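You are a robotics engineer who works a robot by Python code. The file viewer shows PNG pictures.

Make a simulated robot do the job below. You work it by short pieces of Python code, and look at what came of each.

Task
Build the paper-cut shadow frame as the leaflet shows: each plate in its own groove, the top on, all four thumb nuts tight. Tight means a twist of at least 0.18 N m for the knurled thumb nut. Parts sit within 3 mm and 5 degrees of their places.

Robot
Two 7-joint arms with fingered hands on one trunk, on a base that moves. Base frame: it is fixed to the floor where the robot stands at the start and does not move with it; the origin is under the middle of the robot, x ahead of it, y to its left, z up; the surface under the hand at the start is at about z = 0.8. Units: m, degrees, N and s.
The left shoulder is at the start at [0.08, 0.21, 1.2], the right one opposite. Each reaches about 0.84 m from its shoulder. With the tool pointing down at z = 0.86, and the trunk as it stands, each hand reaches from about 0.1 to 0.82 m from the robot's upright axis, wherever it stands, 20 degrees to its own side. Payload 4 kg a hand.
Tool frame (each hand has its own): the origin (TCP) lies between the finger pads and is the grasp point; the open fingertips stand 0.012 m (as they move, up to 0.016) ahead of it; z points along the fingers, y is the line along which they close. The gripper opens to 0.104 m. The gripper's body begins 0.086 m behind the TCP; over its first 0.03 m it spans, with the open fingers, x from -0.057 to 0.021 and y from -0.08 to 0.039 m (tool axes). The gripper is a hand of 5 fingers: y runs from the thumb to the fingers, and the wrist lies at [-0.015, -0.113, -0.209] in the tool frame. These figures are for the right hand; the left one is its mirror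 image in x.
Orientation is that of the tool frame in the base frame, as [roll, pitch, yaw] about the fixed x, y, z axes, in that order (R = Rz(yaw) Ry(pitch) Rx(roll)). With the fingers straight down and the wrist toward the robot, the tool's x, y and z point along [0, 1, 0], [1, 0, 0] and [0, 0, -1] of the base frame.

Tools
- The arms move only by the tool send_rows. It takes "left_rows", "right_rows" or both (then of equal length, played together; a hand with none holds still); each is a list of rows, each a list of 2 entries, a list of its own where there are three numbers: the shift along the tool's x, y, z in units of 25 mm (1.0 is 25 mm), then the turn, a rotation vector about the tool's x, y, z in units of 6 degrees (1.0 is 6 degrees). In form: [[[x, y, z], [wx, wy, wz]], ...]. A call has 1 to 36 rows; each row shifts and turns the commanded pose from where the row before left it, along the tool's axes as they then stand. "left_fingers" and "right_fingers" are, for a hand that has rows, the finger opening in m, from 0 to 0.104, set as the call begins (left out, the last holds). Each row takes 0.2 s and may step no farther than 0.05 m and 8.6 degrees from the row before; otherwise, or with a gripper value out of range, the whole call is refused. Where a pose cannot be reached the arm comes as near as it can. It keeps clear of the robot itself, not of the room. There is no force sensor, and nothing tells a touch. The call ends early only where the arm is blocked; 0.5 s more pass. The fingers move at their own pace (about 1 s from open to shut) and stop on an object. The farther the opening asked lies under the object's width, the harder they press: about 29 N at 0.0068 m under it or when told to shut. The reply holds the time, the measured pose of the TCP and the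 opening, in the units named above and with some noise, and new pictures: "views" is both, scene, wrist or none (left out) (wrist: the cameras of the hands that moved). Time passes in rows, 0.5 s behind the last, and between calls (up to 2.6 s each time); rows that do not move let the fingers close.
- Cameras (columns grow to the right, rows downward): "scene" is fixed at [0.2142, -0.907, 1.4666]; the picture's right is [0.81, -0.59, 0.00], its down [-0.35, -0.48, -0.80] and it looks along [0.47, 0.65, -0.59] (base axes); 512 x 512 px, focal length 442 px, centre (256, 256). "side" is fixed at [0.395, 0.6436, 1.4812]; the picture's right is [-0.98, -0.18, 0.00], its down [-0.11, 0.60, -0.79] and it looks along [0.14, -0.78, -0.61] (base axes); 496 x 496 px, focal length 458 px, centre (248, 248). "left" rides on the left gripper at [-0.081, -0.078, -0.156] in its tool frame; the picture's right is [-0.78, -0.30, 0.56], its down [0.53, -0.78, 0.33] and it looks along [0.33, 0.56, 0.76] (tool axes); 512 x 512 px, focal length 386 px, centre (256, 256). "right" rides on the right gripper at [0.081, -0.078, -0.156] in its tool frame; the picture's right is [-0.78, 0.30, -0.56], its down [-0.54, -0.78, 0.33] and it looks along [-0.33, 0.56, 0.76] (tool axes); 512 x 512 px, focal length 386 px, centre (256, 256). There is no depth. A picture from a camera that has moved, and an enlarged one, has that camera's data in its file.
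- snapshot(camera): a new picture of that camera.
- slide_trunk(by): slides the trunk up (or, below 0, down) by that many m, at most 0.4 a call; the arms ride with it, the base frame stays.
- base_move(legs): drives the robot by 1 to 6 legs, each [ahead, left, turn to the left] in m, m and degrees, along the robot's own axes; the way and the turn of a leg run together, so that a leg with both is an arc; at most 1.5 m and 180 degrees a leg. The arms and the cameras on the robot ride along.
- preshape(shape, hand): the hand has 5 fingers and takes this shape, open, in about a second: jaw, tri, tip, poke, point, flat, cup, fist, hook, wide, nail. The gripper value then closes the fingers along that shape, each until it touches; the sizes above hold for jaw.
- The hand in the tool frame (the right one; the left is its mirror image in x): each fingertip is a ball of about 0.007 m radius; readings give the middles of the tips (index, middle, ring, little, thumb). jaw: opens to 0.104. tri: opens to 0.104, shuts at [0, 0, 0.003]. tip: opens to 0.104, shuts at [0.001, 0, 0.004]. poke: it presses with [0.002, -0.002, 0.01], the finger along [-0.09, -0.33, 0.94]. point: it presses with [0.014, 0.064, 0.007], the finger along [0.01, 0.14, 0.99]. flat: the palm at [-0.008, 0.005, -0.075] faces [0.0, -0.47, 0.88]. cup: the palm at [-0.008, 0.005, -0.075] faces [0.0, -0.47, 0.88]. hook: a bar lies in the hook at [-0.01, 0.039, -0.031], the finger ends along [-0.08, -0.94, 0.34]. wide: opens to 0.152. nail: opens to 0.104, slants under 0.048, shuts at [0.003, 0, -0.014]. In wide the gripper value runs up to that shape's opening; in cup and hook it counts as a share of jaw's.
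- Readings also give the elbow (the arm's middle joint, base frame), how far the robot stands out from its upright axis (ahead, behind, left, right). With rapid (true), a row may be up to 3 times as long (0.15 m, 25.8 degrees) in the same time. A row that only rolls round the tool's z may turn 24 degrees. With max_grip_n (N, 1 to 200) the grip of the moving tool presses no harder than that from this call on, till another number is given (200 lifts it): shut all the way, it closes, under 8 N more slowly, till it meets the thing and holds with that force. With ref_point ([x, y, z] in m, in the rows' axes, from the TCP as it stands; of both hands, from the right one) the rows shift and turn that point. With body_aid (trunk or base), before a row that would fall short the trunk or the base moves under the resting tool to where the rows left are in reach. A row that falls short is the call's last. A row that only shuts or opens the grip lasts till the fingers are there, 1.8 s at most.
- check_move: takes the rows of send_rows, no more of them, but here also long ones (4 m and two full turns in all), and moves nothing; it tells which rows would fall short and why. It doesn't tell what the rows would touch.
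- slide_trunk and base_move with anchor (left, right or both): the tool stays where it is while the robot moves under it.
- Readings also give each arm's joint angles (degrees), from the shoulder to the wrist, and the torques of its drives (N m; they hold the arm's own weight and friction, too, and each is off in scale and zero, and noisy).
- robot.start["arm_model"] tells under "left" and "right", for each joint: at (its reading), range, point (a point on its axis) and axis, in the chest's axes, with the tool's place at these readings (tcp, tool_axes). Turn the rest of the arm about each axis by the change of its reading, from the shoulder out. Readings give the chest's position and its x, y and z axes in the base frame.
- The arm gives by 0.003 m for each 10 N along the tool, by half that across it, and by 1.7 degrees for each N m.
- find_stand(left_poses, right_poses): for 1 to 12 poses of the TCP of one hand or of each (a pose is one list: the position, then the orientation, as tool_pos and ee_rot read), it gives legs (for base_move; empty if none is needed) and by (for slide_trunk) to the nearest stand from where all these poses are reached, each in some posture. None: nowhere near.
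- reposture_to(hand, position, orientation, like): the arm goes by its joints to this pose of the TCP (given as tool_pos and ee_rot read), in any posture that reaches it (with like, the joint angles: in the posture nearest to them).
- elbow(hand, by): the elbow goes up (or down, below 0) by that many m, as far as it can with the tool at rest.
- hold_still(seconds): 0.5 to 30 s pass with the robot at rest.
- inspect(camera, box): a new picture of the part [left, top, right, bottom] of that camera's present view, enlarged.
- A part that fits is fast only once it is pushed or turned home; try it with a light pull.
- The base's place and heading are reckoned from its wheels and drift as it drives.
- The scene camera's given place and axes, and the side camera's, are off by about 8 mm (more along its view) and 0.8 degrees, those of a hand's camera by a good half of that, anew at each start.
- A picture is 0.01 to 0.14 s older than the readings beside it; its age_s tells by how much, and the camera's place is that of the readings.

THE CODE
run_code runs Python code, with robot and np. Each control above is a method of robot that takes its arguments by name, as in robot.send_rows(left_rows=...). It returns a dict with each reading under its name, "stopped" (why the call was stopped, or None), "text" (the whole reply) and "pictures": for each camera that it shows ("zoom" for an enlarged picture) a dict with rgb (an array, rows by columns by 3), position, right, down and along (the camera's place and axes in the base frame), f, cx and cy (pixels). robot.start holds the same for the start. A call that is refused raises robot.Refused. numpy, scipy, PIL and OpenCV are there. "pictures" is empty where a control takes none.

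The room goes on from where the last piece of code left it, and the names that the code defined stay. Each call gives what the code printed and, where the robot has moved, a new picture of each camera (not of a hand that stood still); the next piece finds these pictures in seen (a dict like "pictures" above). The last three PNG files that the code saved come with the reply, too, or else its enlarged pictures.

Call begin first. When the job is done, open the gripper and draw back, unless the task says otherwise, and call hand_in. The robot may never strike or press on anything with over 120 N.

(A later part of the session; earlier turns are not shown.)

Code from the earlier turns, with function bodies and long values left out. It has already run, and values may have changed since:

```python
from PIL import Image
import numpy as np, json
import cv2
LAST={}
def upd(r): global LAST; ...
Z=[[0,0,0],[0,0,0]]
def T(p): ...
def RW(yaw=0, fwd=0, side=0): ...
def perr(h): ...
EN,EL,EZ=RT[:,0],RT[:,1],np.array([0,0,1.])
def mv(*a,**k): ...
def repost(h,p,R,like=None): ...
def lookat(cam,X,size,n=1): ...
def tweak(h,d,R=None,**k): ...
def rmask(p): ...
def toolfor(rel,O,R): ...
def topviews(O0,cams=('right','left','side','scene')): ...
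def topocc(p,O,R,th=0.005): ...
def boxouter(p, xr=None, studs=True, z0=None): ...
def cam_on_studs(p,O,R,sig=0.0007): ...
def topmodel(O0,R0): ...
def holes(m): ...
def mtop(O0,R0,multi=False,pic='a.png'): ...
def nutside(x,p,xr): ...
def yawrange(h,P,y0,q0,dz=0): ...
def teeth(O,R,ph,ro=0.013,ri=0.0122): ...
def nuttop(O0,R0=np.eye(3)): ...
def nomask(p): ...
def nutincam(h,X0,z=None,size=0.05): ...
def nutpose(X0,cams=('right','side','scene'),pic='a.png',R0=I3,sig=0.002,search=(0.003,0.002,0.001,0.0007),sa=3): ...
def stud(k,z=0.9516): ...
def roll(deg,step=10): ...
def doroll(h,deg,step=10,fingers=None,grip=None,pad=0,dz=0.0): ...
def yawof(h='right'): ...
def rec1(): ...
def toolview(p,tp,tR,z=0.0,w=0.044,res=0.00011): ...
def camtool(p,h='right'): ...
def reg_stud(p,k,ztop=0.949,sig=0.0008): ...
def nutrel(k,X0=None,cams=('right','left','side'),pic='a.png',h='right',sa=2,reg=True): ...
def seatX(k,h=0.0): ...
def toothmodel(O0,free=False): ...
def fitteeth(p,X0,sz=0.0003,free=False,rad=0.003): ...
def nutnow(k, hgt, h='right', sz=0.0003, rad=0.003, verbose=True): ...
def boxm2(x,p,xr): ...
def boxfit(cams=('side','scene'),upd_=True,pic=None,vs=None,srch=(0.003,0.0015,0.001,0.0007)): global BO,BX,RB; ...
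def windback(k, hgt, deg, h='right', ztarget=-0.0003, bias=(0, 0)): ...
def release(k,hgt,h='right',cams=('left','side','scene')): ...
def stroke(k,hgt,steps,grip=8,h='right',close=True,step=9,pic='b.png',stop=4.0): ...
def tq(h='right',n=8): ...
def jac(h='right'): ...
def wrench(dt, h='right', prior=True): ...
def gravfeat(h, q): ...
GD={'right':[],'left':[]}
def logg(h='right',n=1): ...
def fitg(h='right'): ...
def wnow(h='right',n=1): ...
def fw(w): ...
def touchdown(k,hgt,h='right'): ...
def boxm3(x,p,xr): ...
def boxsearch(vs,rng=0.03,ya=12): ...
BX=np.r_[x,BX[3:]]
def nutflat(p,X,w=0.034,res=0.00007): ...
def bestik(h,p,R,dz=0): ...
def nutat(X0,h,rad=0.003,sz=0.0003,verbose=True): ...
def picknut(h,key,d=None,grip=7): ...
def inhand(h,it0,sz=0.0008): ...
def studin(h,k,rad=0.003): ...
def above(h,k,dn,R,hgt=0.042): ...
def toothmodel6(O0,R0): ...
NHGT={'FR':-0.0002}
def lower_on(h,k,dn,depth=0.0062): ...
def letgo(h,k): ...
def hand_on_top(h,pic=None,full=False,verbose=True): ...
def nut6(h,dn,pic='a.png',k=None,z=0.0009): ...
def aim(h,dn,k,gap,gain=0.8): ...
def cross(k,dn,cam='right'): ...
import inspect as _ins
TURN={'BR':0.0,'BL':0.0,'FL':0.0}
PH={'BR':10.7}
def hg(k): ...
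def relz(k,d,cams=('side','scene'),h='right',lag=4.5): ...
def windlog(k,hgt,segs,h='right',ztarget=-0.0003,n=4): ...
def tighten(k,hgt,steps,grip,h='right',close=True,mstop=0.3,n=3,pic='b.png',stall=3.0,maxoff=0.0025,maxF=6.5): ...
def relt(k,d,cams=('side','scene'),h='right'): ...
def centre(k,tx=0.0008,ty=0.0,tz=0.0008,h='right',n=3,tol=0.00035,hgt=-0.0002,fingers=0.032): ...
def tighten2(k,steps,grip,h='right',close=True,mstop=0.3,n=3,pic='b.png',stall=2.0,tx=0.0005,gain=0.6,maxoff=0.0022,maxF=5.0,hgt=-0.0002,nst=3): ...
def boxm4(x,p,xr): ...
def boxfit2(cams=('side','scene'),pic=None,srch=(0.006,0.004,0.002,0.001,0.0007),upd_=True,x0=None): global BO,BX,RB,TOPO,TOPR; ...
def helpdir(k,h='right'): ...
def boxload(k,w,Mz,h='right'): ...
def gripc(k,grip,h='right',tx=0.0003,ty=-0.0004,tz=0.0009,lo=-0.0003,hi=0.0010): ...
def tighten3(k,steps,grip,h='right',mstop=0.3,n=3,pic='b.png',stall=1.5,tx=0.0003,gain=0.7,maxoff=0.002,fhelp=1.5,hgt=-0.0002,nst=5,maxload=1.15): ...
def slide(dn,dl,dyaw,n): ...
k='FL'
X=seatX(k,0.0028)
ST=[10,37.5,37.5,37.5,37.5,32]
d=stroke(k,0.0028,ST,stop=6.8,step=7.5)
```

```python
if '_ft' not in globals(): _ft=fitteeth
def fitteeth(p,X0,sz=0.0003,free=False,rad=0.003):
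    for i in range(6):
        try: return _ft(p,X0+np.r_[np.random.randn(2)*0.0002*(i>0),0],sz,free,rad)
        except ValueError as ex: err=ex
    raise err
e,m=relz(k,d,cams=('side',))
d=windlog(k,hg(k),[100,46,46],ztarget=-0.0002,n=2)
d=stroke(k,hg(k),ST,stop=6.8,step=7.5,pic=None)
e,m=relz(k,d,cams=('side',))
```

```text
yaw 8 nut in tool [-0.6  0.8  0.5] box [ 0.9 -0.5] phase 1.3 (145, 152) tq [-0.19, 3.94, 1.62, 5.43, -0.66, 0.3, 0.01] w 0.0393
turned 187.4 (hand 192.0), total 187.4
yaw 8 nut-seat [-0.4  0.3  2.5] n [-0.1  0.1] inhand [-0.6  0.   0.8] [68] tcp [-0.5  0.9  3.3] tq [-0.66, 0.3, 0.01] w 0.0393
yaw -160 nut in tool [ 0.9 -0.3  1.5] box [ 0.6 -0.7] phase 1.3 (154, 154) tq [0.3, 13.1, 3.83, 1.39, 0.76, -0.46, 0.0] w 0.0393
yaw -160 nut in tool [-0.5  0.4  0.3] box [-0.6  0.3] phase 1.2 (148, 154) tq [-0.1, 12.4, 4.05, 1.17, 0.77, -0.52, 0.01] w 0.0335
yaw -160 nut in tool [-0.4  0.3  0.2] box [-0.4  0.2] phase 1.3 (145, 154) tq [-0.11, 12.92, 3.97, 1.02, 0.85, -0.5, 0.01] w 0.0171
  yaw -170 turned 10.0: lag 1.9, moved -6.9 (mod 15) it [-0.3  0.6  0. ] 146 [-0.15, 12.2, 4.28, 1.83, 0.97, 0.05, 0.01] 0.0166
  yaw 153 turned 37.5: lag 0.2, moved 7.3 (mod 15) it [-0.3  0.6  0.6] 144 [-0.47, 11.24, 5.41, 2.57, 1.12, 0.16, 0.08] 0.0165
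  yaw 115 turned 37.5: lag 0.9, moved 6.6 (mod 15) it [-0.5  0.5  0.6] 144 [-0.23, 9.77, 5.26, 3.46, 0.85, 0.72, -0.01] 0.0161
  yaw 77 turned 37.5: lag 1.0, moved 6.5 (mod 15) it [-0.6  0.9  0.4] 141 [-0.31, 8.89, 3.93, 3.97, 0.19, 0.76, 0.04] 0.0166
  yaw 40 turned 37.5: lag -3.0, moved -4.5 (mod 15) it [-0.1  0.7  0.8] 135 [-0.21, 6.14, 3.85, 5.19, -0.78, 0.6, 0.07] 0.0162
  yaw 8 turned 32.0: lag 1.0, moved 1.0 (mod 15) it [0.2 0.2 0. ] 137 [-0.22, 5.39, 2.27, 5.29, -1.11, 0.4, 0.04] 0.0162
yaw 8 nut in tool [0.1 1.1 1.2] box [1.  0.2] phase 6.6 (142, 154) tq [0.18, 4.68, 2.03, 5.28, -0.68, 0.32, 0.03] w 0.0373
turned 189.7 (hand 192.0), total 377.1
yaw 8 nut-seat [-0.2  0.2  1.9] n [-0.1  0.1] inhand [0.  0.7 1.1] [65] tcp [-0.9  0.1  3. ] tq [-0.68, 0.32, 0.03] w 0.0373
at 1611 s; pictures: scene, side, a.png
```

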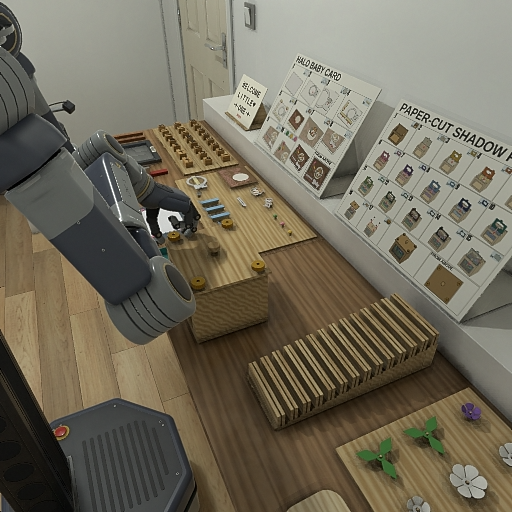

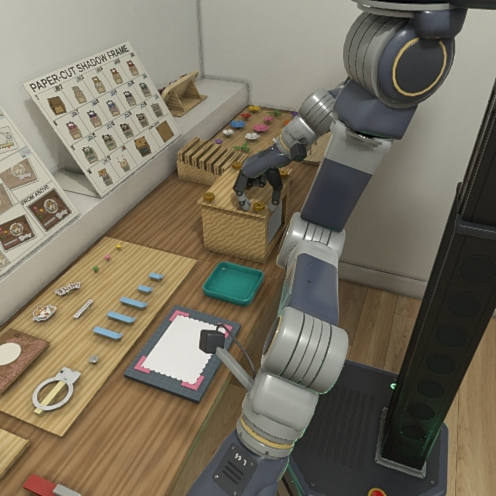

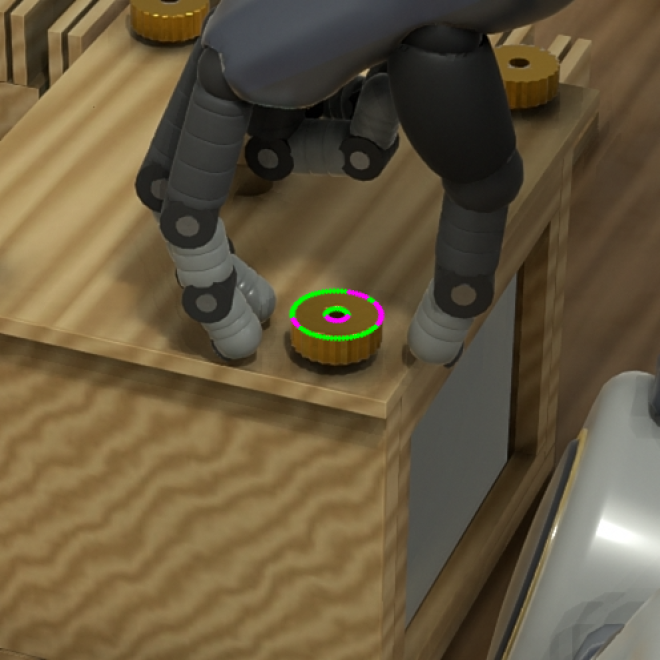

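```python
for j,segs in enumerate(([120,72],[135,57],[80,75,37])):
    d=windlog(k,hg(k),segs,ztarget=[-0.0002,0.0,0.0003][j],n=2);print(LAST['right_joint angles'])
    d=stroke(k,hg(k),ST,stop=6.8,step=7.5,pic=None if j<2 else 'b.png')
    e,m=relz(k,d,cams=('side',))
    if d['stalled'] or np.abs(m['b'][:2]).max()>0.002: break
fitg('right')
```

```text
yaw -160 nut in tool [0.1 0.8 2.1] box [-0.7 -0.3] phase 6.6 (153, 154) tq [0.21, 13.14, 3.49, 1.49, 0.75, -0.4, 0.02] w 0.0373
yaw -160 nut in tool [-0.1 -0.1  0.7] box [0.  0.1] phase 6.7 (153, 154) tq [-0.59, 12.27, 4.13, 0.94, 0.7, -0.38, 0.0] w 0.0311
[-3.7, 76.2, -107.1, 69.4, 112.7, -91.6, -128.5]
yaw -160 nut in tool [0.2 0.4 0.3] box [-0.3 -0.4] phase 6.8 (145, 154) tq [-0.31, 12.21, 3.92, 1.95, 1.09, -0.61, 0.0] w 0.0171
  yaw -170 turned 10.0: lag 6.0, moved 4.0 (mod 15) it [-0.6  0.1  0.6] 137 [-0.13, 12.22, 3.93, 2.69, 1.24, -0.66, 0.02] 0.016
  yaw 153 turned 37.5: lag -2.3, moved -5.2 (mod 15) it [-0.6  0.3  1.1] 146 [-0.62, 10.53, 4.32, 2.77, 1.35, -0.53, 0.08] 0.0166
  yaw 115 turned 37.5: lag 1.1, moved 6.4 (mod 15) it [-0.6  0.6  0.7] 144 [-0.53, 8.98, 3.59, 2.72, 0.9, 0.12, 0.05] 0.0163
  yaw 77 turned 37.5: lag -0.3, moved -7.2 (mod 15) it [-0.7  1.3  1.1] 138 [-0.14, 8.17, 3.96, 3.91, 0.17, 0.78, 0.02] 0.0167
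  yaw 40 turned 37.5: lag -1.8, moved -5.7 (mod 15) it [-0.1  0.9  0.9] 138 [0.17, 5.96, 3.39, 5.31, -0.51, 0.32, 0.05] 0.0172
  yaw 8 turned 32.0: lag 3.7, moved -1.7 (mod 15) it [-0.2  0.8  0.8] 139 [0.44, 5.5, 2.0, 5.36, -0.59, 0.01, -0.11] 0.0172
yaw 8 nut in tool [0.1 1.  1.5] box [1.  0.2] phase 0.6 (146, 154) tq [0.0, 4.72, 2.23, 5.22, -0.73, 0.28, 0.03] w 0.0384
turned 186.1 (hand 192.0), total 563.2
yaw 8 nut-seat [-0.2  0.1  1.3] n [-0.1  0. ] inhand [-0.2 -0.3  1.9] [67] tcp [0.  0.4 3.2] tq [-0.73, 0.28, 0.03] w 0.0384
yaw -160 nut in tool [-0.5  0.3  3.3] box [-0.5  0.4] phase 0.5 (153, 154) tq [-0.43, 12.11, 4.08, 1.16, 0.79, -0.44, 0.04] w 0.0384
yaw -160 nut in tool [ 0.4 -0.2  0.4] box [ 0.3 -0.3] phase 0.7 (152, 154) tq [0.13, 13.05, 3.85, 1.61, 0.74, -0.48, 0.06] w 0.0307
[-3.8, 76.5, -107.3, 69.8, 112.9, -91.4, -128.3]
yaw -160 nut in tool [ 0.1 -0.6  0.9] box [0.6 0.1] phase 0.7 (150, 154) tq [0.21, 13.1, 3.97, 0.94, 0.56, -0.27, -0.03] w 0.017
  yaw -170 turned 10.0: lag 4.8, moved 5.2 (mod 15) it [-0.3 -0.3  0.5] 147 [0.37, 12.53, 4.39, 1.38, 0.43, 0.1, 0.01] 0.0186
  yaw 152 turned 37.5: lag -1.2, moved -6.3 (mod 15) it [-0.2 -0.3  0.7] 140 [0.31, 11.4, 4.12, 1.19, 0.5, -0.04, -0.07] 0.0189
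  yaw 115 turned 37.5: lag 0.9, moved 6.6 (mod 15) it [-0.7 -0.3  0.6] 145 [0.5, 10.72, 3.73, 3.02, 0.59, 0.05, 0.07] 0.0178
  yaw 77 turned 37.5: lag 0.7, moved 6.8 (mod 15) it [-0.9  0.1  0.5] 140 [0.14, 8.58, 3.11, 4.09, 0.38, 0.25, 0.06] 0.0182
  yaw 40 turned 37.5: lag 1.0, moved 6.5 (mod 15) it [-0.5 -0.3  0.1] 133 [-0.42, 6.48, 2.5, 5.69, -0.05, 0.18, -0.04] 0.018
  yaw 8 turned 32.0: lag -0.2, moved 2.2 (mod 15) it [-0.5 -0.2  0.5] 140 [0.11, 3.71, 1.04, 5.54, -0.36, -0.03, -0.07] 0.018
yaw 8 nut in tool [-0.5  1.3  0.8] box [ 1.4 -0.3] phase 9.6 (145, 154) tq [-0.04, 4.35, 1.71, 5.11, -0.71, 0.3, -0.01] w 0.0403
turned 186.0 (hand 192.0), total 749.1
yaw 8 nut-seat [-0.3  0.1  0.7] n [-0.1  0. ] inhand [-1.6  1.1  1. ] [71] tcp [-1.6  1.5  1.8] tq [-0.71, 0.3, -0.01] w 0.0403
yaw -160 nut in tool [0.9 0.1 2.1] box [ 0.3 -0.9] phase 9.5 (152, 154) tq [0.32, 12.6, 3.69, 1.59, 0.71, -0.5, 0.04] w 0.0403
yaw -160 nut in tool [-0.1 -0.   0.5] box [0.  0.1] phase 9.5 (153, 154) tq [-0.23, 12.7, 3.71, 1.29, 0.8, -0.48, -0.02] w 0.0332
[-3.8, 75.5, -106.4, 69.2, 111.7, -92.2, -128.4]
yaw -160 nut in tool [ 0.1 -0.5  0.6] box [0.5 0. ] phase 9.4 (149, 154) tq [0.28, 13.19, 3.67, 0.84, 0.43, -0.34, 0.06] w 0.0201
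  yaw -170 turned 10.0: lag 3.8, moved 6.2 (mod 15) it [-0.3 -0.4  1.1] 139 [-0.4, 12.61, 4.24, 1.13, 0.78, -0.33, -0.02] 0.0203
  yaw 152 turned 37.5: lag 2.4, moved 5.1 (mod 15) it [-0.8 -0.4  1.2] 143 [0.91, 11.73, 3.55, 1.65, 0.33, -0.2, 0.07] 0.0175
  yaw 115 turned 37.5: lag -0.2, moved -7.3 (mod 15) it [-0.9 -0.1  1.4] 144 [1.17, 11.0, 4.18, 1.95, 0.25, 0.25, -0.02] 0.0176
  yaw 77 turned 37.5: lag 0.4, moved 7.1 (mod 15) it [-0.6 -0.3  0.4] 140 [0.59, 8.55, 3.0, 3.4, 0.01, 0.21, 0.04] 0.0175
  yaw 40 turned 37.5: lag -0.6, moved -6.9 (mod 15) it [-0.4 -0.   1.3] 133 [0.85, 6.6, 2.53, 4.81, -0.7, -0.13, -0.01] 0.0176
  yaw 8 turned 32.0: lag 1.1, moved 0.9 (mod 15) it [ 0.1 -0.4  0.5] 128 [-0.63, 3.58, 1.14, 4.92, -0.36, -0.42, -0.03] 0.0185
yaw 8 nut in tool [-0.1  1.   1.2] box [1.  0.1] phase 4.3 (146, 154) tq [-0.32, 4.31, 1.73, 5.42, -0.72, 0.29, 0.02] w 0.0405
turned 185.3 (hand 192.0), total 934.4
yaw 8 nut-seat [-0.8 -0.2  0.3] n [-0.1 -0. ] inhand [-0.6 -0.2  1.1] [69] tcp [-0.8  0.4  1.4] tq [-0.72, 0.29, 0.02] w 0.0405
grav resid [0.22  0.263 0.144 0.144 0.032 0.037 0.033]
at 1665 s; pictures: scene, right, side, b.png, a.png
```

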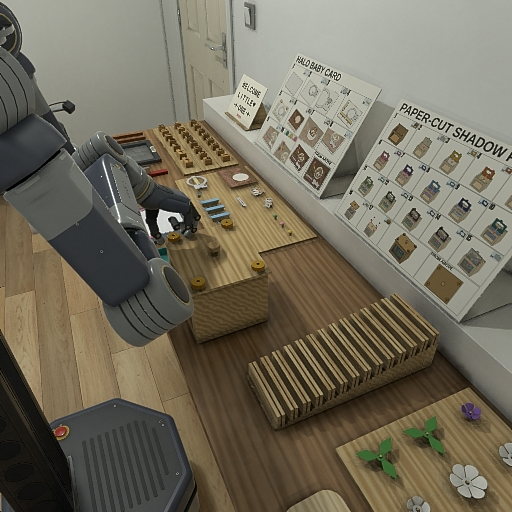

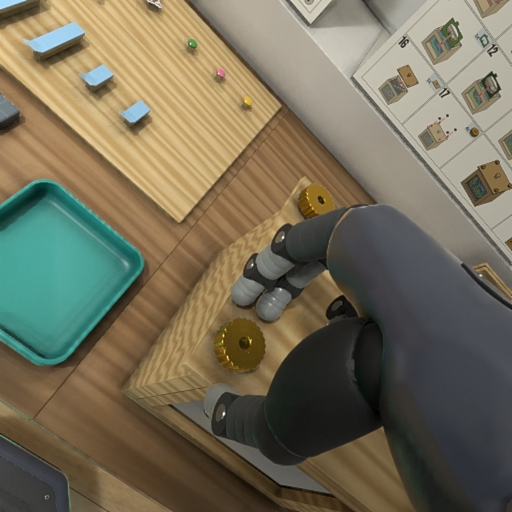

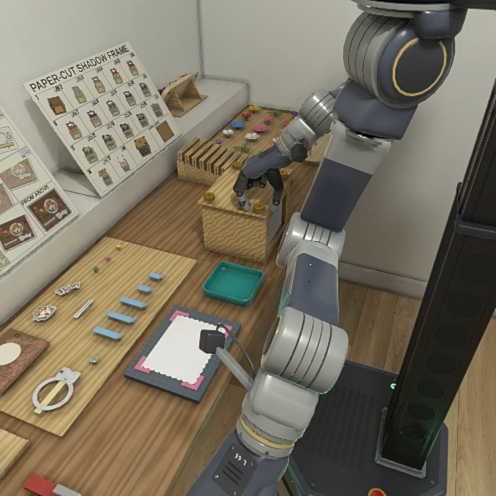

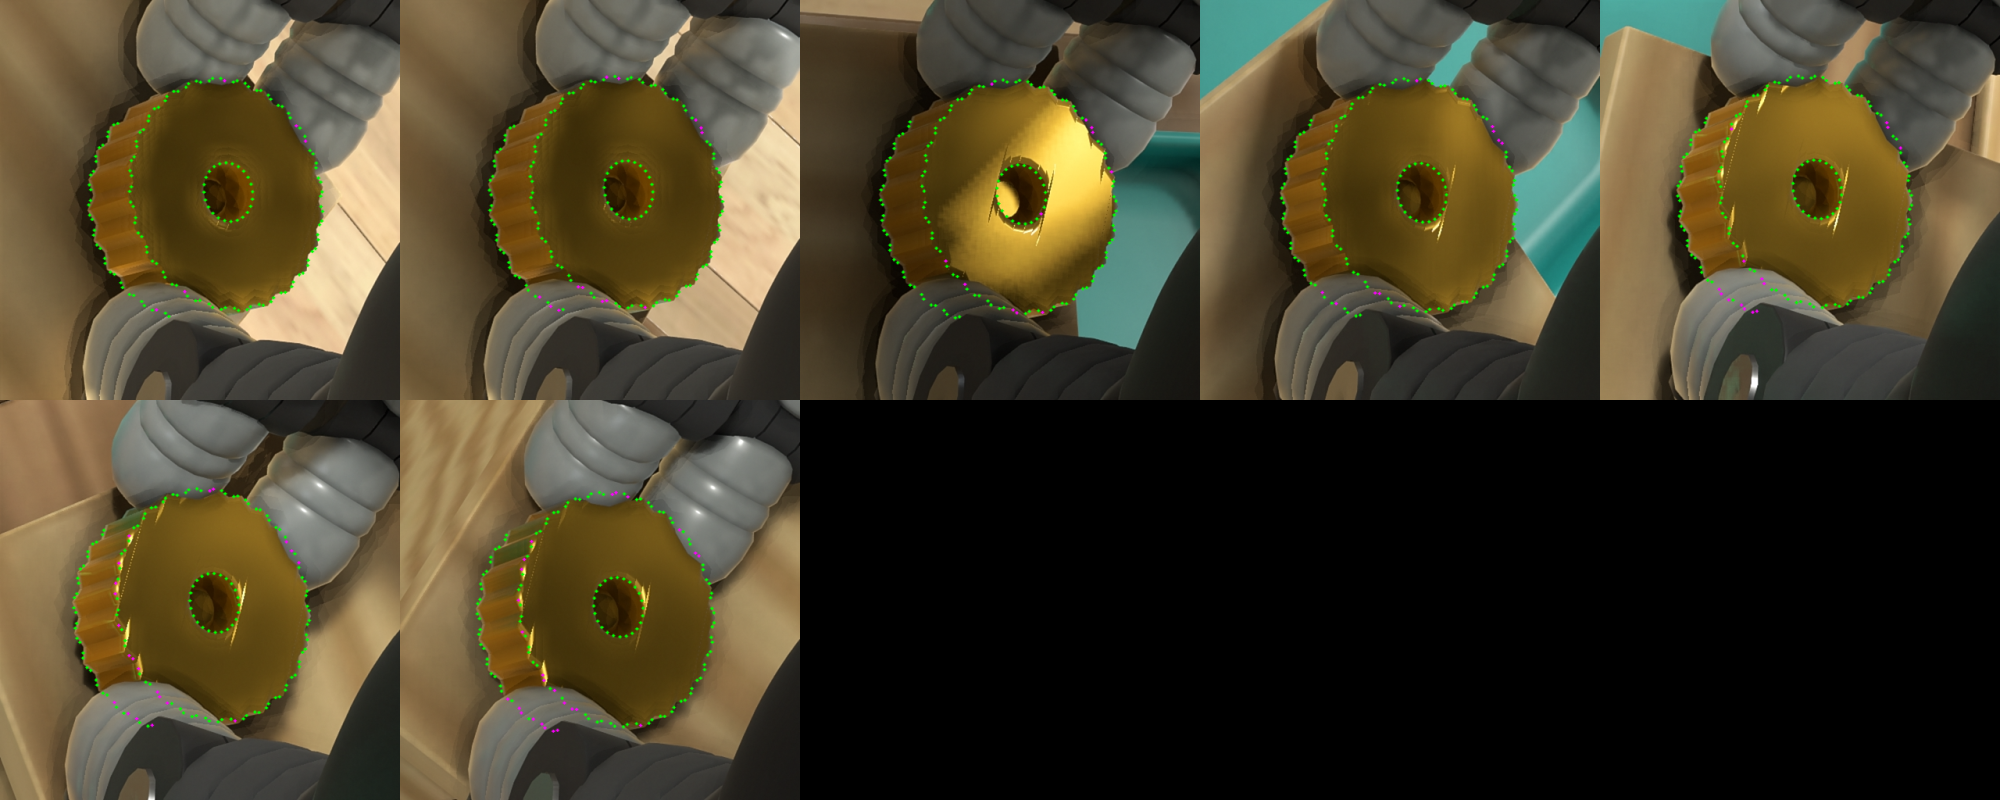

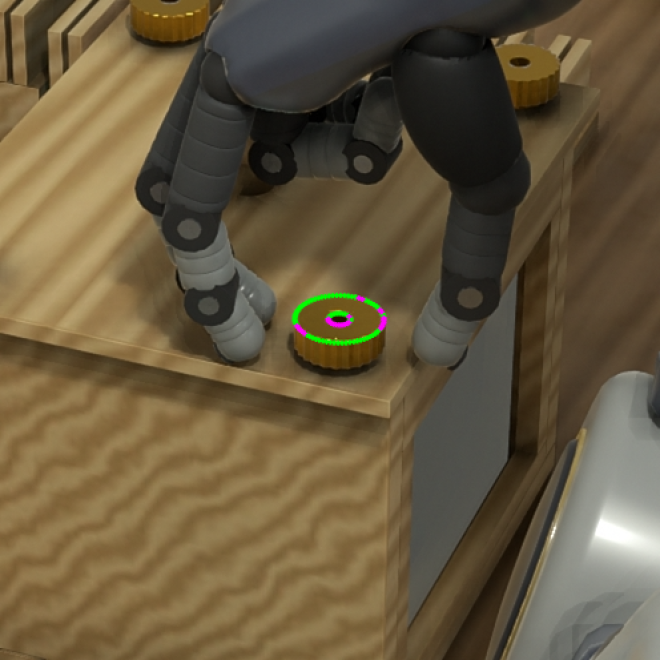

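```python
d=windlog(k,hg(k),[110,27,27,28],ztarget=0.0007,n=4)
d=stroke(k,hg(k),[10,37.5,37.5,37.5,22.5,22.5],stop=6.8,step=7.5,pic=None)
tot6=d['tot']
e,m=relz(k,d,cams=('side',))
d=windlog(k,-0.0002,[tot6-75,25,25,25],ztarget=0.0009,n=4);fitg('right')
```

```text
yaw -160 nut in tool [-0.6  0.7  2.7] box [-0.8  0.3] phase 4.4 (152, 154) tq [-0.17, 12.66, 3.86, 1.03, 0.78, -0.44, -0.02] w 0.0405
yaw -160 nut in tool [-0.   0.8  1.5] box [-0.8 -0.3] phase 4.3 (152, 154) tq [-0.16, 12.43, 3.59, 1.6, 0.77, -0.46, 0.03] w 0.0362
yaw -160 nut in tool [0.1 0.3 1.2] box [-0.2 -0.2] phase 4.4 (145, 154) tq [-0.08, 12.82, 3.59, 1.65, 0.71, -0.64, 0.02] w 0.017
  yaw -170 turned 10.0: lag 0.8, moved -5.8 (mod 15) it [-0.1  0.3  1. ] 142 [-0.24, 12.96, 4.45, 1.19, 0.77, -0.4, -0.02] 0.0181
  yaw 152 turned 37.5: lag -0.1, moved -7.4 (mod 15) it [0.  0.2 0.9] 143 [-0.18, 11.95, 4.15, 2.55, 0.99, -0.13, -0.02] 0.0185
  yaw 115 turned 37.5: lag 0.1, moved 7.4 (mod 15) it [-0.1  0.1  1.1] 143 [0.13, 10.22, 4.19, 3.94, 0.87, 0.03, 0.15] 0.0176
  yaw 77 turned 37.5: lag -0.6, moved -6.9 (mod 15) it [0.1 0.6 1.3] 138 [-0.64, 8.07, 3.39, 4.76, 0.39, 0.85, 0.17] 0.0172
  yaw 55 turned 22.5: lag 0.5, moved 7.0 (mod 15) it [0.3 0.5 1.3] 134 [-1.01, 5.98, 3.43, 5.39, -0.14, 0.98, 0.13] 0.0179
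  yaw 33 turned 22.5: lag 1.4, moved 6.1 (mod 15) it [0.9 0.1 0.4] 133 [-0.94, 4.85, 2.8, 5.64, -0.38, 0.62, 0.02] 0.018
yaw 33 nut in tool [0.2 0.7 1.8] box [0.5 0.6] phase 4.2 (142, 154) tq [-0.18, 5.48, 2.82, 5.2, -0.56, 0.51, -0.05] w 0.0387
turned 165.1 (hand 167.5), total 1099.6
yaw 33 nut-seat [-1.2 -0.4 -0.1] n [-0.1  0. ] inhand [-0.5  1.5  2.3] [76] tcp [-2.8 -0.8  2.2] tq [-0.56, 0.51, -0.05] w 0.0387
yaw -160 nut in tool [0.1 0.7 3.2] box [-0.7 -0.3] phase 4.1 (151, 154) tq [-0.3, 12.99, 3.73, 1.17, 0.75, -0.48, -0.02] w 0.0389
yaw -160 nut in tool [ 0.2 -0.3  1.1] box [ 0.4 -0.1] phase 4.1 (148, 154) tq [-0.4, 12.08, 3.7, 1.02, 0.72, -0.56, -0.06] w 0.0348
grav resid [0.194 0.237 0.129 0.136 0.031 0.033 0.03 ]
at 1699 s; pictures: scene, right, side, a.png
```

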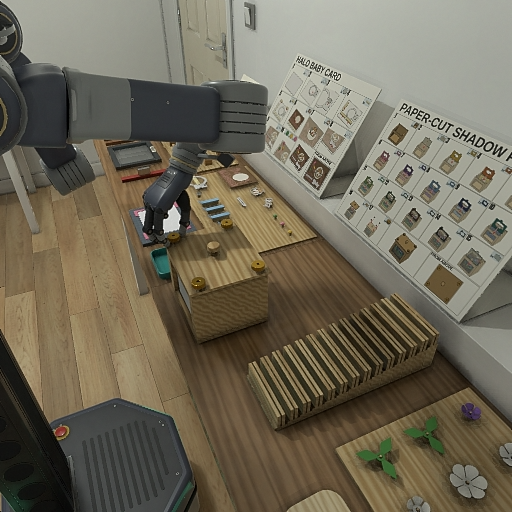

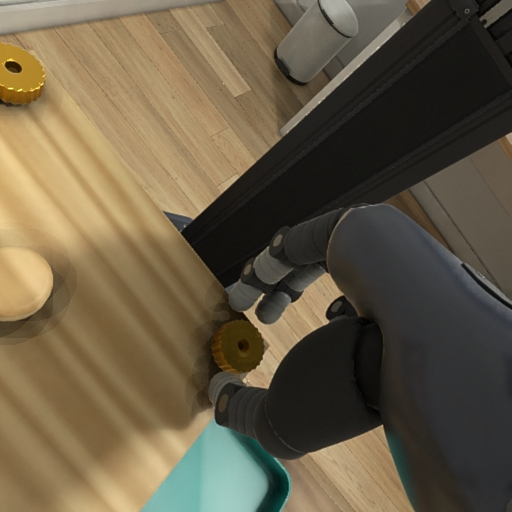

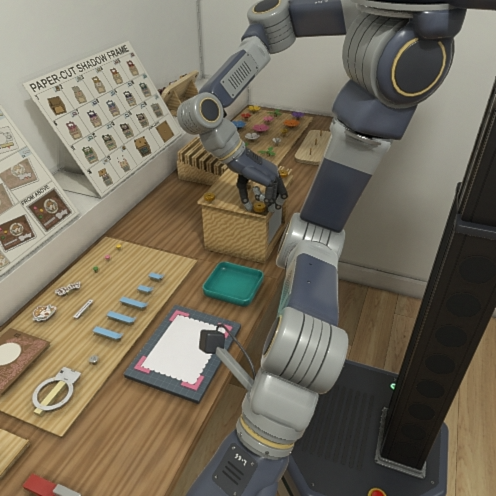

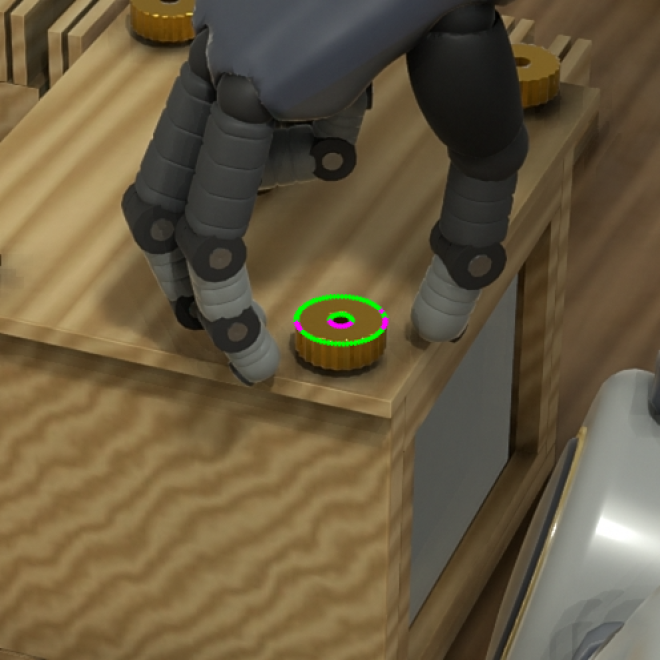

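```python
GDall=list(GD['right']);GD['right']=[g for g in GDall[-24:] if g[0][6]<-50];print(len(GD['right']));fitg('right')
WATCH={}
def watch(kw='FR',cam='scene',reset=False):
    p=lookat(cam,seatX(kw,0),0.07,1);g=np.asarray(p['rgb']).astype(np.float32);g=g[...,0]-g[...,2];g/=g.mean()
    if reset or (kw,cam) not in WATCH: WATCH[kw,cam]=g[166:346,166:346].copy();return 0.0
    r=cv2.matchTemplate(g,WATCH[kw,cam],cv2.TM_CCOEFF_NORMED);j,i=np.unravel_index(r.argmax(),r.shape)
    sc=((seatX(kw,0)-p['position'])@p['along'])/p['f']
    return np.hypot(i-166,j-166)*sc*1e3 if r.max()>0.7 else -1.0
src=_ins.getsource(tighten3)
src=src.replace("def tighten3(k,steps,grip,","def tighten4(k,steps,grip,wk='FR',wc='scene',maxw=5.0,").replace("    d=nutnow(k,hgt,h,verbose=False);ph=d['ph'];ims","    watch(wk,wc,True);d=nutnow(k,hgt,h,verbose=False);ph=d['ph'];ims",1)
src=src.replace("        if len(log)>1 and","        wv=watch(wk,wc);print('       far nut moved %.1f'%wv) if abs(wv)>0.5 else None\n        if wv>maxw: why='box turned';break\n        if len(log)>1 and",1)
exec(src)
d=gripc(k,12,ty=-0.0002)
d=tighten4(k,[0,6,8,10,10,10,10,10,10],12,mstop=0.2,nst=3,fhelp=1.5,stall=2.5)
```

```text
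16
grav resid [0.161 0.164 0.119 0.106 0.027 0.037 0.018]
   centre [ 0.2 -0.3  1.1]
   centre [0.1 0.3 0.8]
   centre [ 0.1 -0.4  0.7]
  gripped [-0.4 -0.1  0.5] F [-1.4  1.1  0.3] M [-0.   -0.03 -0.04] 0.0171
   centre [ 0.1 -0.3  0.4]
   centre [ 0.  -0.3  0.6]
  gripped [-0.3 -0.1  0.5] F [-1.   1.   0.1] M [-0.02 -0.02 -0.04] 0.0178
  start yaw -160 ph 3.9 [-0.2 -0.2  0.5] F [-1.2  0.8 -0.2] M [-0.02 -0.   -0.03] help [0.26 0.97]
  y-160 h0 nut -0.0 (+-0.0) [-0.1 -0.1  0.7] F [-1.8  0.4 -1.8] Mz -0.05 (-0.07) load 0.38 dX [-0.1  0. ] 0.0177
  y-166 h6 nut 0.7 (+0.8) [ 0.1 -0.6  0.4] F [-3.3  1.7 -1.3] Mz -0.03 (-0.03) load 0.76 dX [-0.2 -0.7] 0.0173
  y-174 h14 nut 5.3 (+4.6) [-0.  -0.7  0.2] F [-2.6  1.5  1.2] Mz 0.03 (0.10) load 0.61 dX [-0.1 -0.1] 0.0174
  y176 h24 nut 17.6 (+12.4) [-0.  -0.4  1.1] F [-1.7  1.4 -1.7] Mz 0.06 (0.13) load 0.46 dX [0.3 0.7] 0.0172
  y166 h34 nut 23.1 (+5.5) [ 0.2 -0.6  0.4] F [-3.4  2.8 -0.5] Mz 0.07 (0.03) load 0.94 dX [-0.6 -0.3] 0.0179
  y156 h44 nut 30.7 (+7.6) [ 0.  -0.3  0.6] F [-2.7  1.8 -0.6] Mz 0.11 (0.17) load 0.89 dX [0.3 0.7] 0.0179
  y146 h54 nut 35.9 (+5.3) [-0.5 -0.4  0.3] F [-1.9  3.   1.8] Mz 0.16 (0.21) load 0.89 dX [0.5 0.8] 0.0179
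  y136 h64 nut 33.8 (+-2.1) [-0.1 -0.4  0. ] F [-1.5  1.4 -1. ] Mz 0.13 (0.17) load 0.74 dX [0.4 0.5] 0.0176
  y126 h74 nut 36.8 (+2.9) [-1.4  0.5  1. ] F [-3.4  1.9  1.5] Mz 0.20 (0.26) load 1.50 dX [0.7 0.9] 0.017
load
at 1727 s; pictures: scene, right, side, b.png
```

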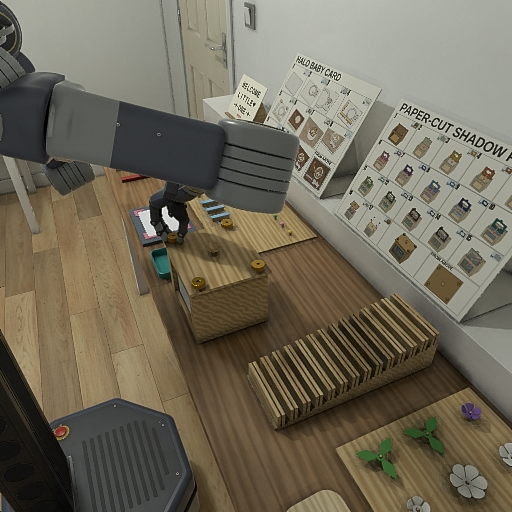

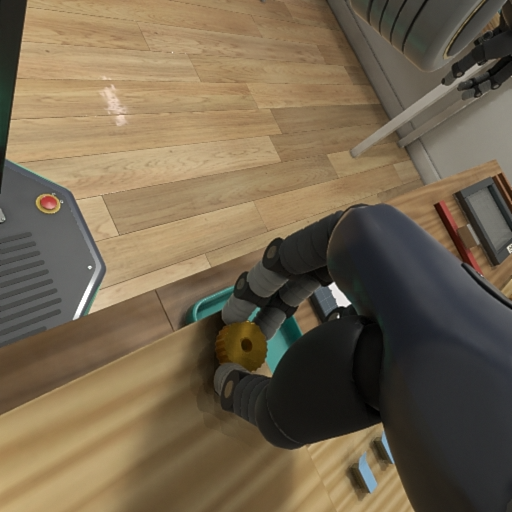

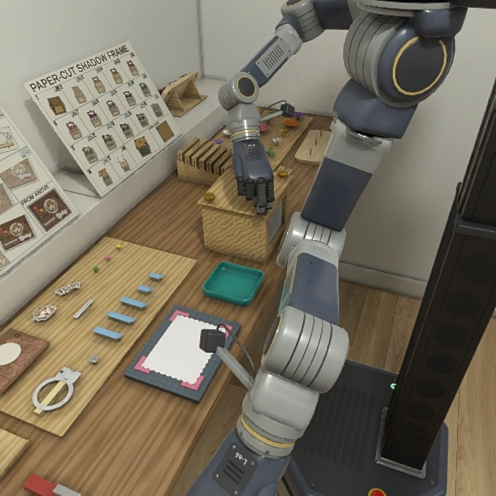

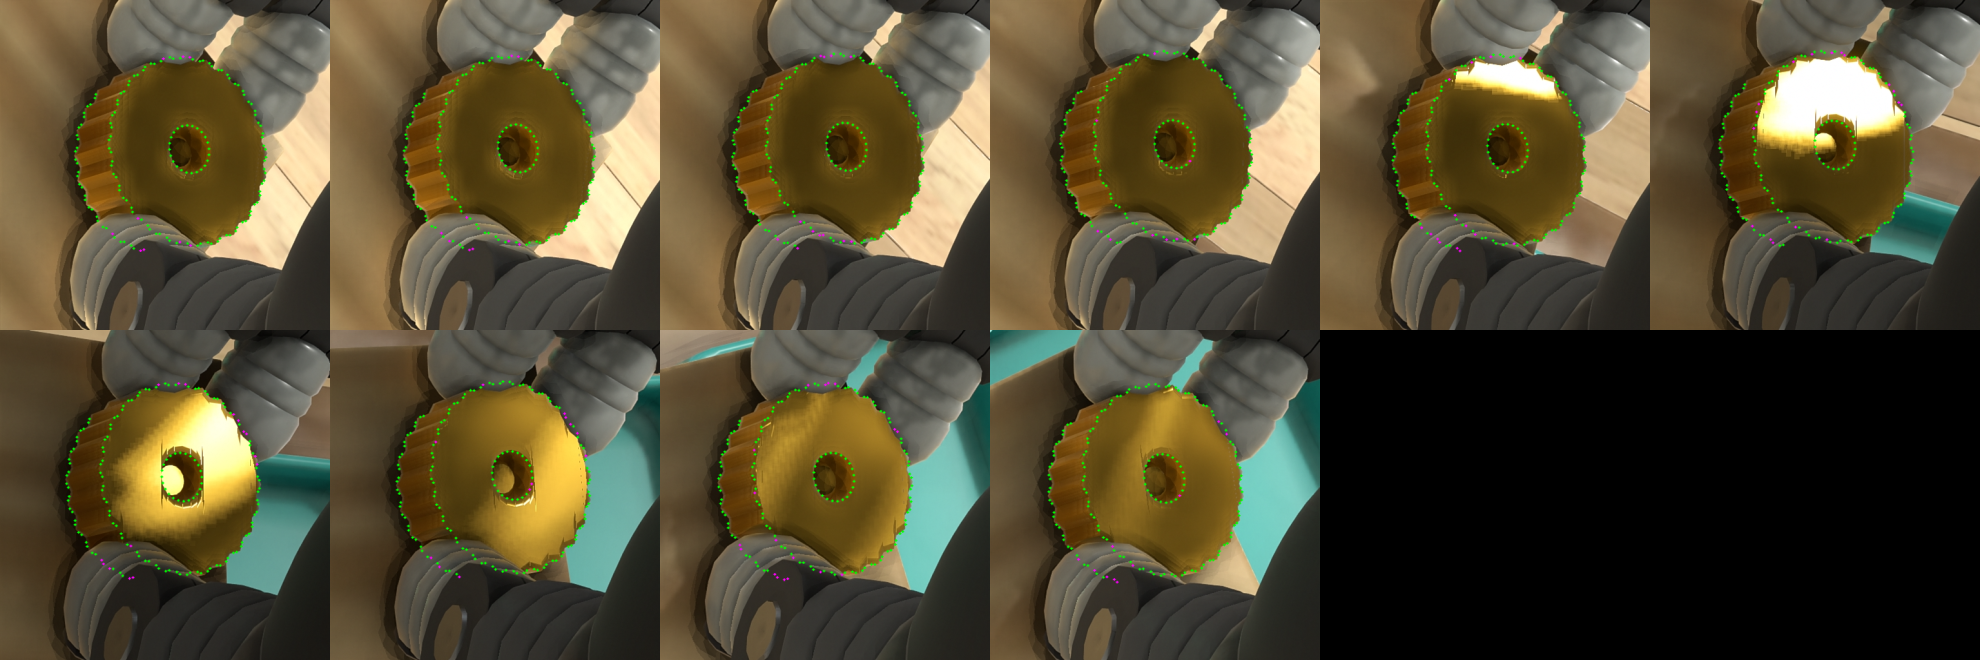

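```python
A1=tq('right',3).mean(0)
d['moved']+=15
e,m=relt(k,d,cams=('scene',))
A0=tq('right',4).mean(0);print(fw(wrench(A1-A0)),'far nut',watch())
doroll('right',-36,12,fingers=0.04,dz=-0.0012);logg('right',4)
doroll('right',-36,12);logg('right',4);fitg('right')
d=gripc(k,16,tx=0.0005,ty=-0.0003,tz=0.0010)
d=tighten4(k,[0,5,5,6,6,6,6,6,6,6,6],16,mstop=0.265,nst=6,fhelp=1.8,stall=1.5,maxload=1.3)
```

```text
yaw 126 nut in tool [0.8 0.2 0.9] box [-0.8 -0.3] phase 13.1 (153, 154) tq [-0.13, 10.45, 4.14, 2.42, 0.71, 0.32, -0.01] w 0.0414
turned 51.1 (hand 74.0), total 1150.6 free F [0.1 0.2 0.9] M [-0.02 -0.   -0.03]
yaw 126 nut-seat [-1.   0.1 -0.3] n [0.  0.1] inhand [ 0.2 -1.3  1.3] [83] tcp [-1.6  1.3  1. ] tq [0.62, 0.22, -0.01] w 0.0405
F [-2.9  1.6  0.2] M [ 0.01 -0.    0.23] far nut 0.0
grav resid [0.152 0.163 0.117 0.105 0.026 0.035 0.017]
   centre [1.1 1.1 1.5]
   centre [0.9 0.4 1.3]
   centre [ 0.3 -0.5  1.1]
  gripped [-0.2 -0.7  0.9] F [-1.3 -0.8 -0.8] M [-0.   -0.01 -0.02] 0.0147
  start yaw -162 ph 13.2 [-0.1 -0.7  0.9] F [-1.4 -0.8 -0.4] M [-0.03 -0.   -0.05] help [0.29 0.96]
  y-162 h0 nut -0.0 (+-0.0) [-0.1 -0.7  0.7] F [-1.3 -0.6 -0.5] Mz -0.05 (-0.02) load 0.31 dX [0.3 0.2] 0.0148
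  y-167 h5 nut 0.1 (+0.2) [-1.  -0.7  1.5] F [-3.   1.1  1.6] Mz 0.04 (0.05) load 0.66 dX [-0.8 -0.4] 0.0147
  y-172 h10 nut 0.6 (+0.5) [-0.8 -1.5  0.9] F [-3.   1.3  0.9] Mz 0.06 (0.11) load 0.68 dX [-0.5  0.2] 0.0146
  y-178 h16 nut 1.1 (+0.5) [ 0.1 -1.5  0.4] F [-1.5  2.4  0.1] Mz 0.06 (0.11) load 0.58 dX [ 0.  -0.5] 0.0144
  y176 h22 nut 4.6 (+3.5) [-0.7 -1.3  1. ] F [-1.7  1.5  1.7] Mz 0.17 (0.22) load 0.61 dX [ 0.3 -0.6] 0.0144
  y170 h28 nut 6.0 (+1.4) [-1.  -1.4  1. ] F [-2.2  1.5 -0.8] Mz 0.24 (0.27) load 0.87 dX [ 0.1 -0.7] 0.0148
  y164 h34 nut 9.9 (+3.9) [-0.4 -1.3  0.5] F [-2.8  1.5  1.4] Mz 0.26 (0.32) load 1.10 dX [ 0.  -0.9] 0.0137
  y158 h40 nut 6.2 (+-3.6) [-0.3 -1.2  1.3] F [-2.4  1.5  0.2] Mz 0.19 (0.23) load 0.94 dX [0.1 1.1] 0.0139
  y152 h46 nut 9.0 (+2.7) [-1.3 -1.   2.1] F [-3.4  1.8  0.7] Mz 0.20 (0.19) load 1.28 dX [-0.1  2. ] 0.0138
  y146 h52 nut 11.1 (+2.1) [-1.7 -1.4  1. ] F [0.3 1.7 1.2] Mz 0.18 (0.19) load 0.40 dX [0.6 3.7] 0.0142
       far nut moved 2.6
box
at 1761 s; pictures: scene, right, side, a.png, b.png
```

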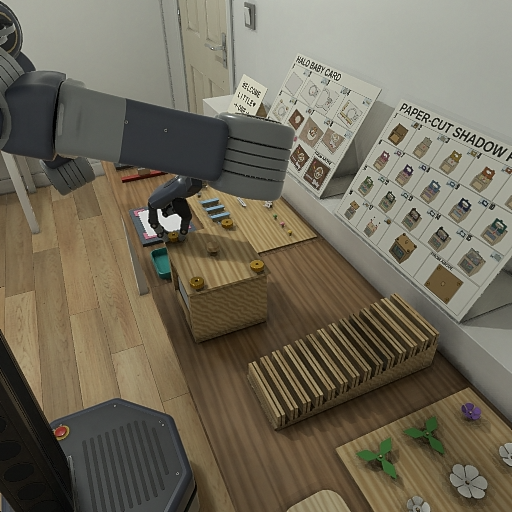

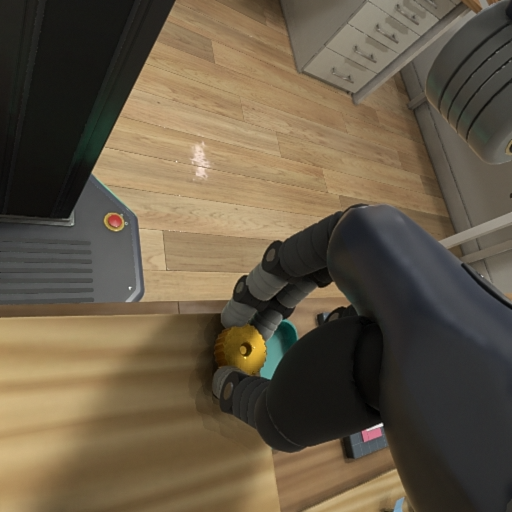

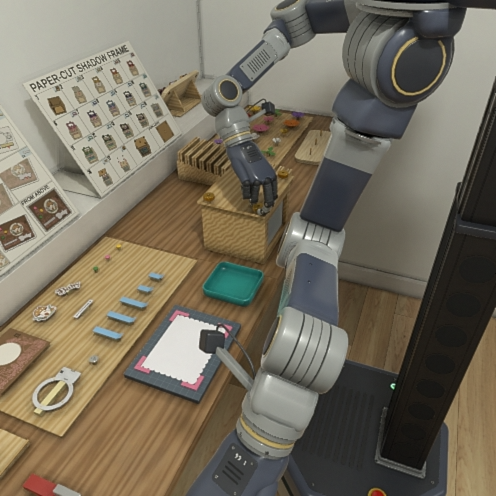

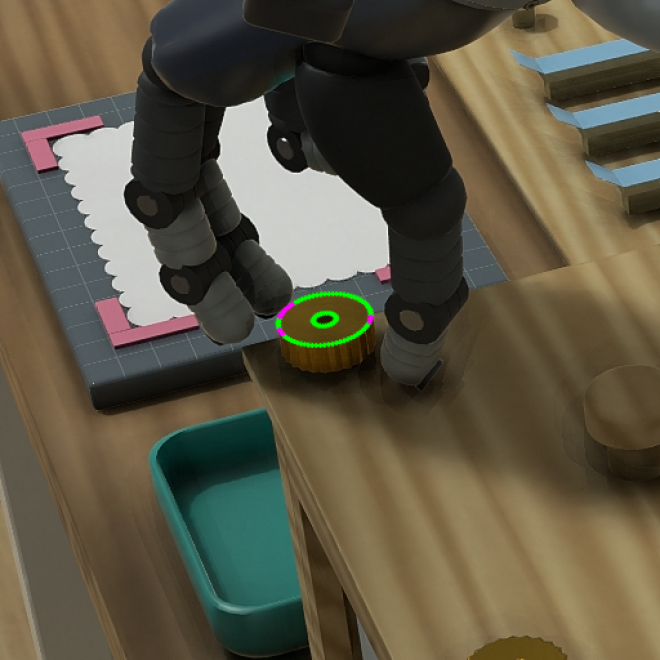

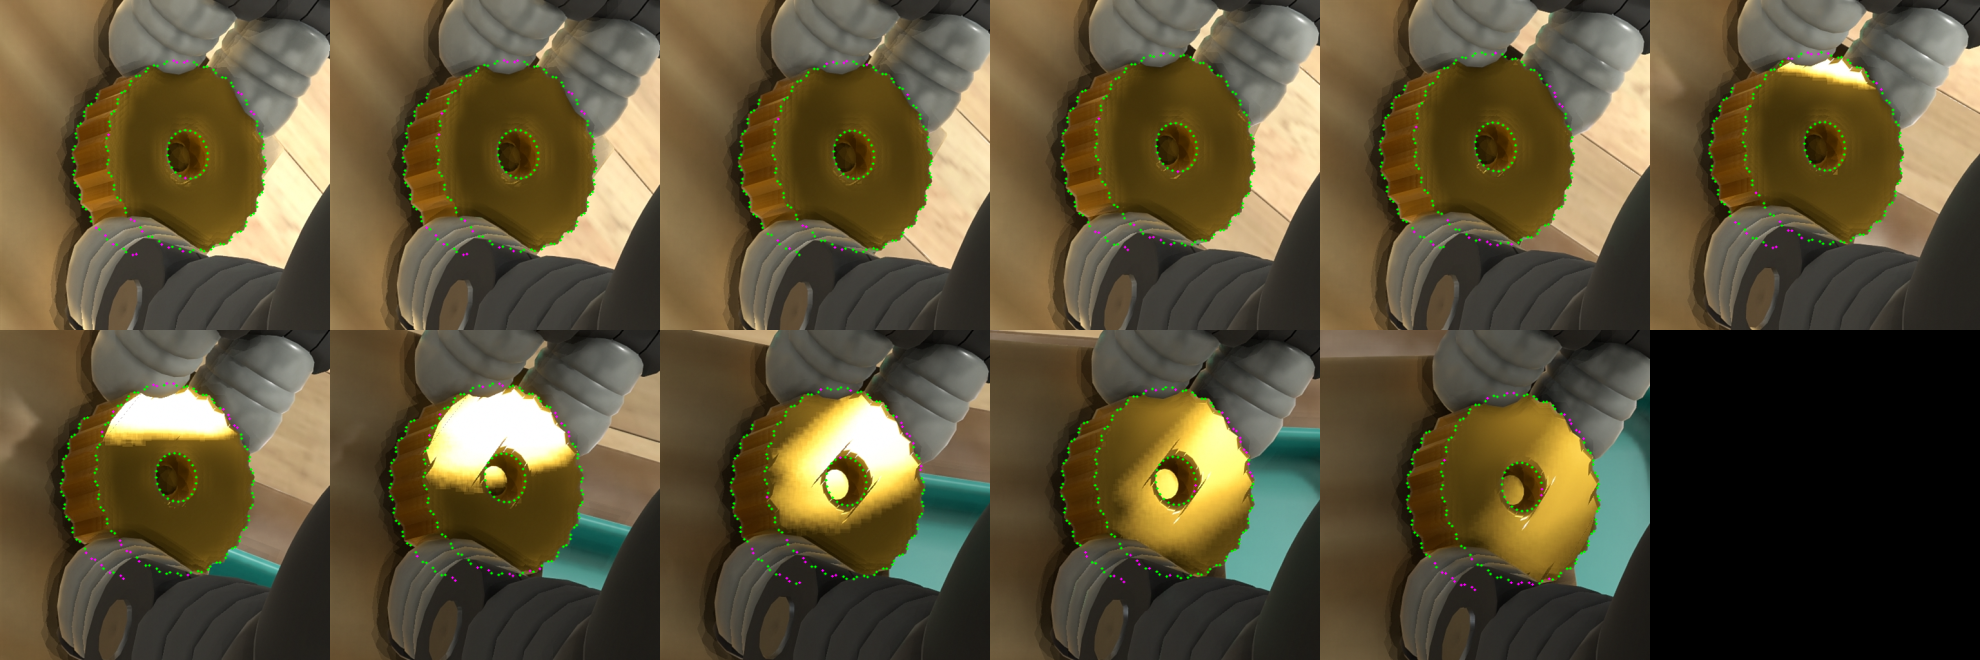

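```python
upd(robot.send_rows(right_rows=[Z]*3,right_fingers=0.042))
e=nutnow(k,-0.0002)
tweak('right',[0,0,0.03],step=0.005)
NHGT[k]=-0.0002
y0=BX[2];x=boxfit2(pic='a.png')
exp=d['moved']+15;dl=((PH[k]-e['ph'])-exp+7.5)%15-7.5
TURN[k]+=exp+dl+(x[2]-y0);PH[k]=e['ph'];print(TURN)
d2=nutat(seatX(k,-0.0002),'right',rad=0.0045)
Image.fromarray(nutflat(d2['p'],d2['X'])).save('b.png')
```

```text
yaw 146 nut in tool [-1.6 -1.4  0.9] box [2.1 0.6] phase 2.3 (153, 154) tq [-0.22, 11.26, 4.54, 2.19, 0.89, 0.05, -0.02] w 0.0434
box shift [-1.1  0.9] yaw -0.73 [(328, 633), (366, 633)] [0.04 0.06 0.03] table [ 0.5983 -0.165   0.    ] -12.5
{'BR': np.float64(1185.5256973004075), 'BL': np.float64(1180.5833909667713), 'FL': np.float64(1175.7070582217546)}
nut in tool [-2.1 -1.4 30.8] vs map [-1.9  2.3 -0. ] phase 2.2 (154, 154) w 0.0434 perr [-0.8  1.   3.2]
at 1765 s; pictures: scene, right, side, a.png, b.png
```

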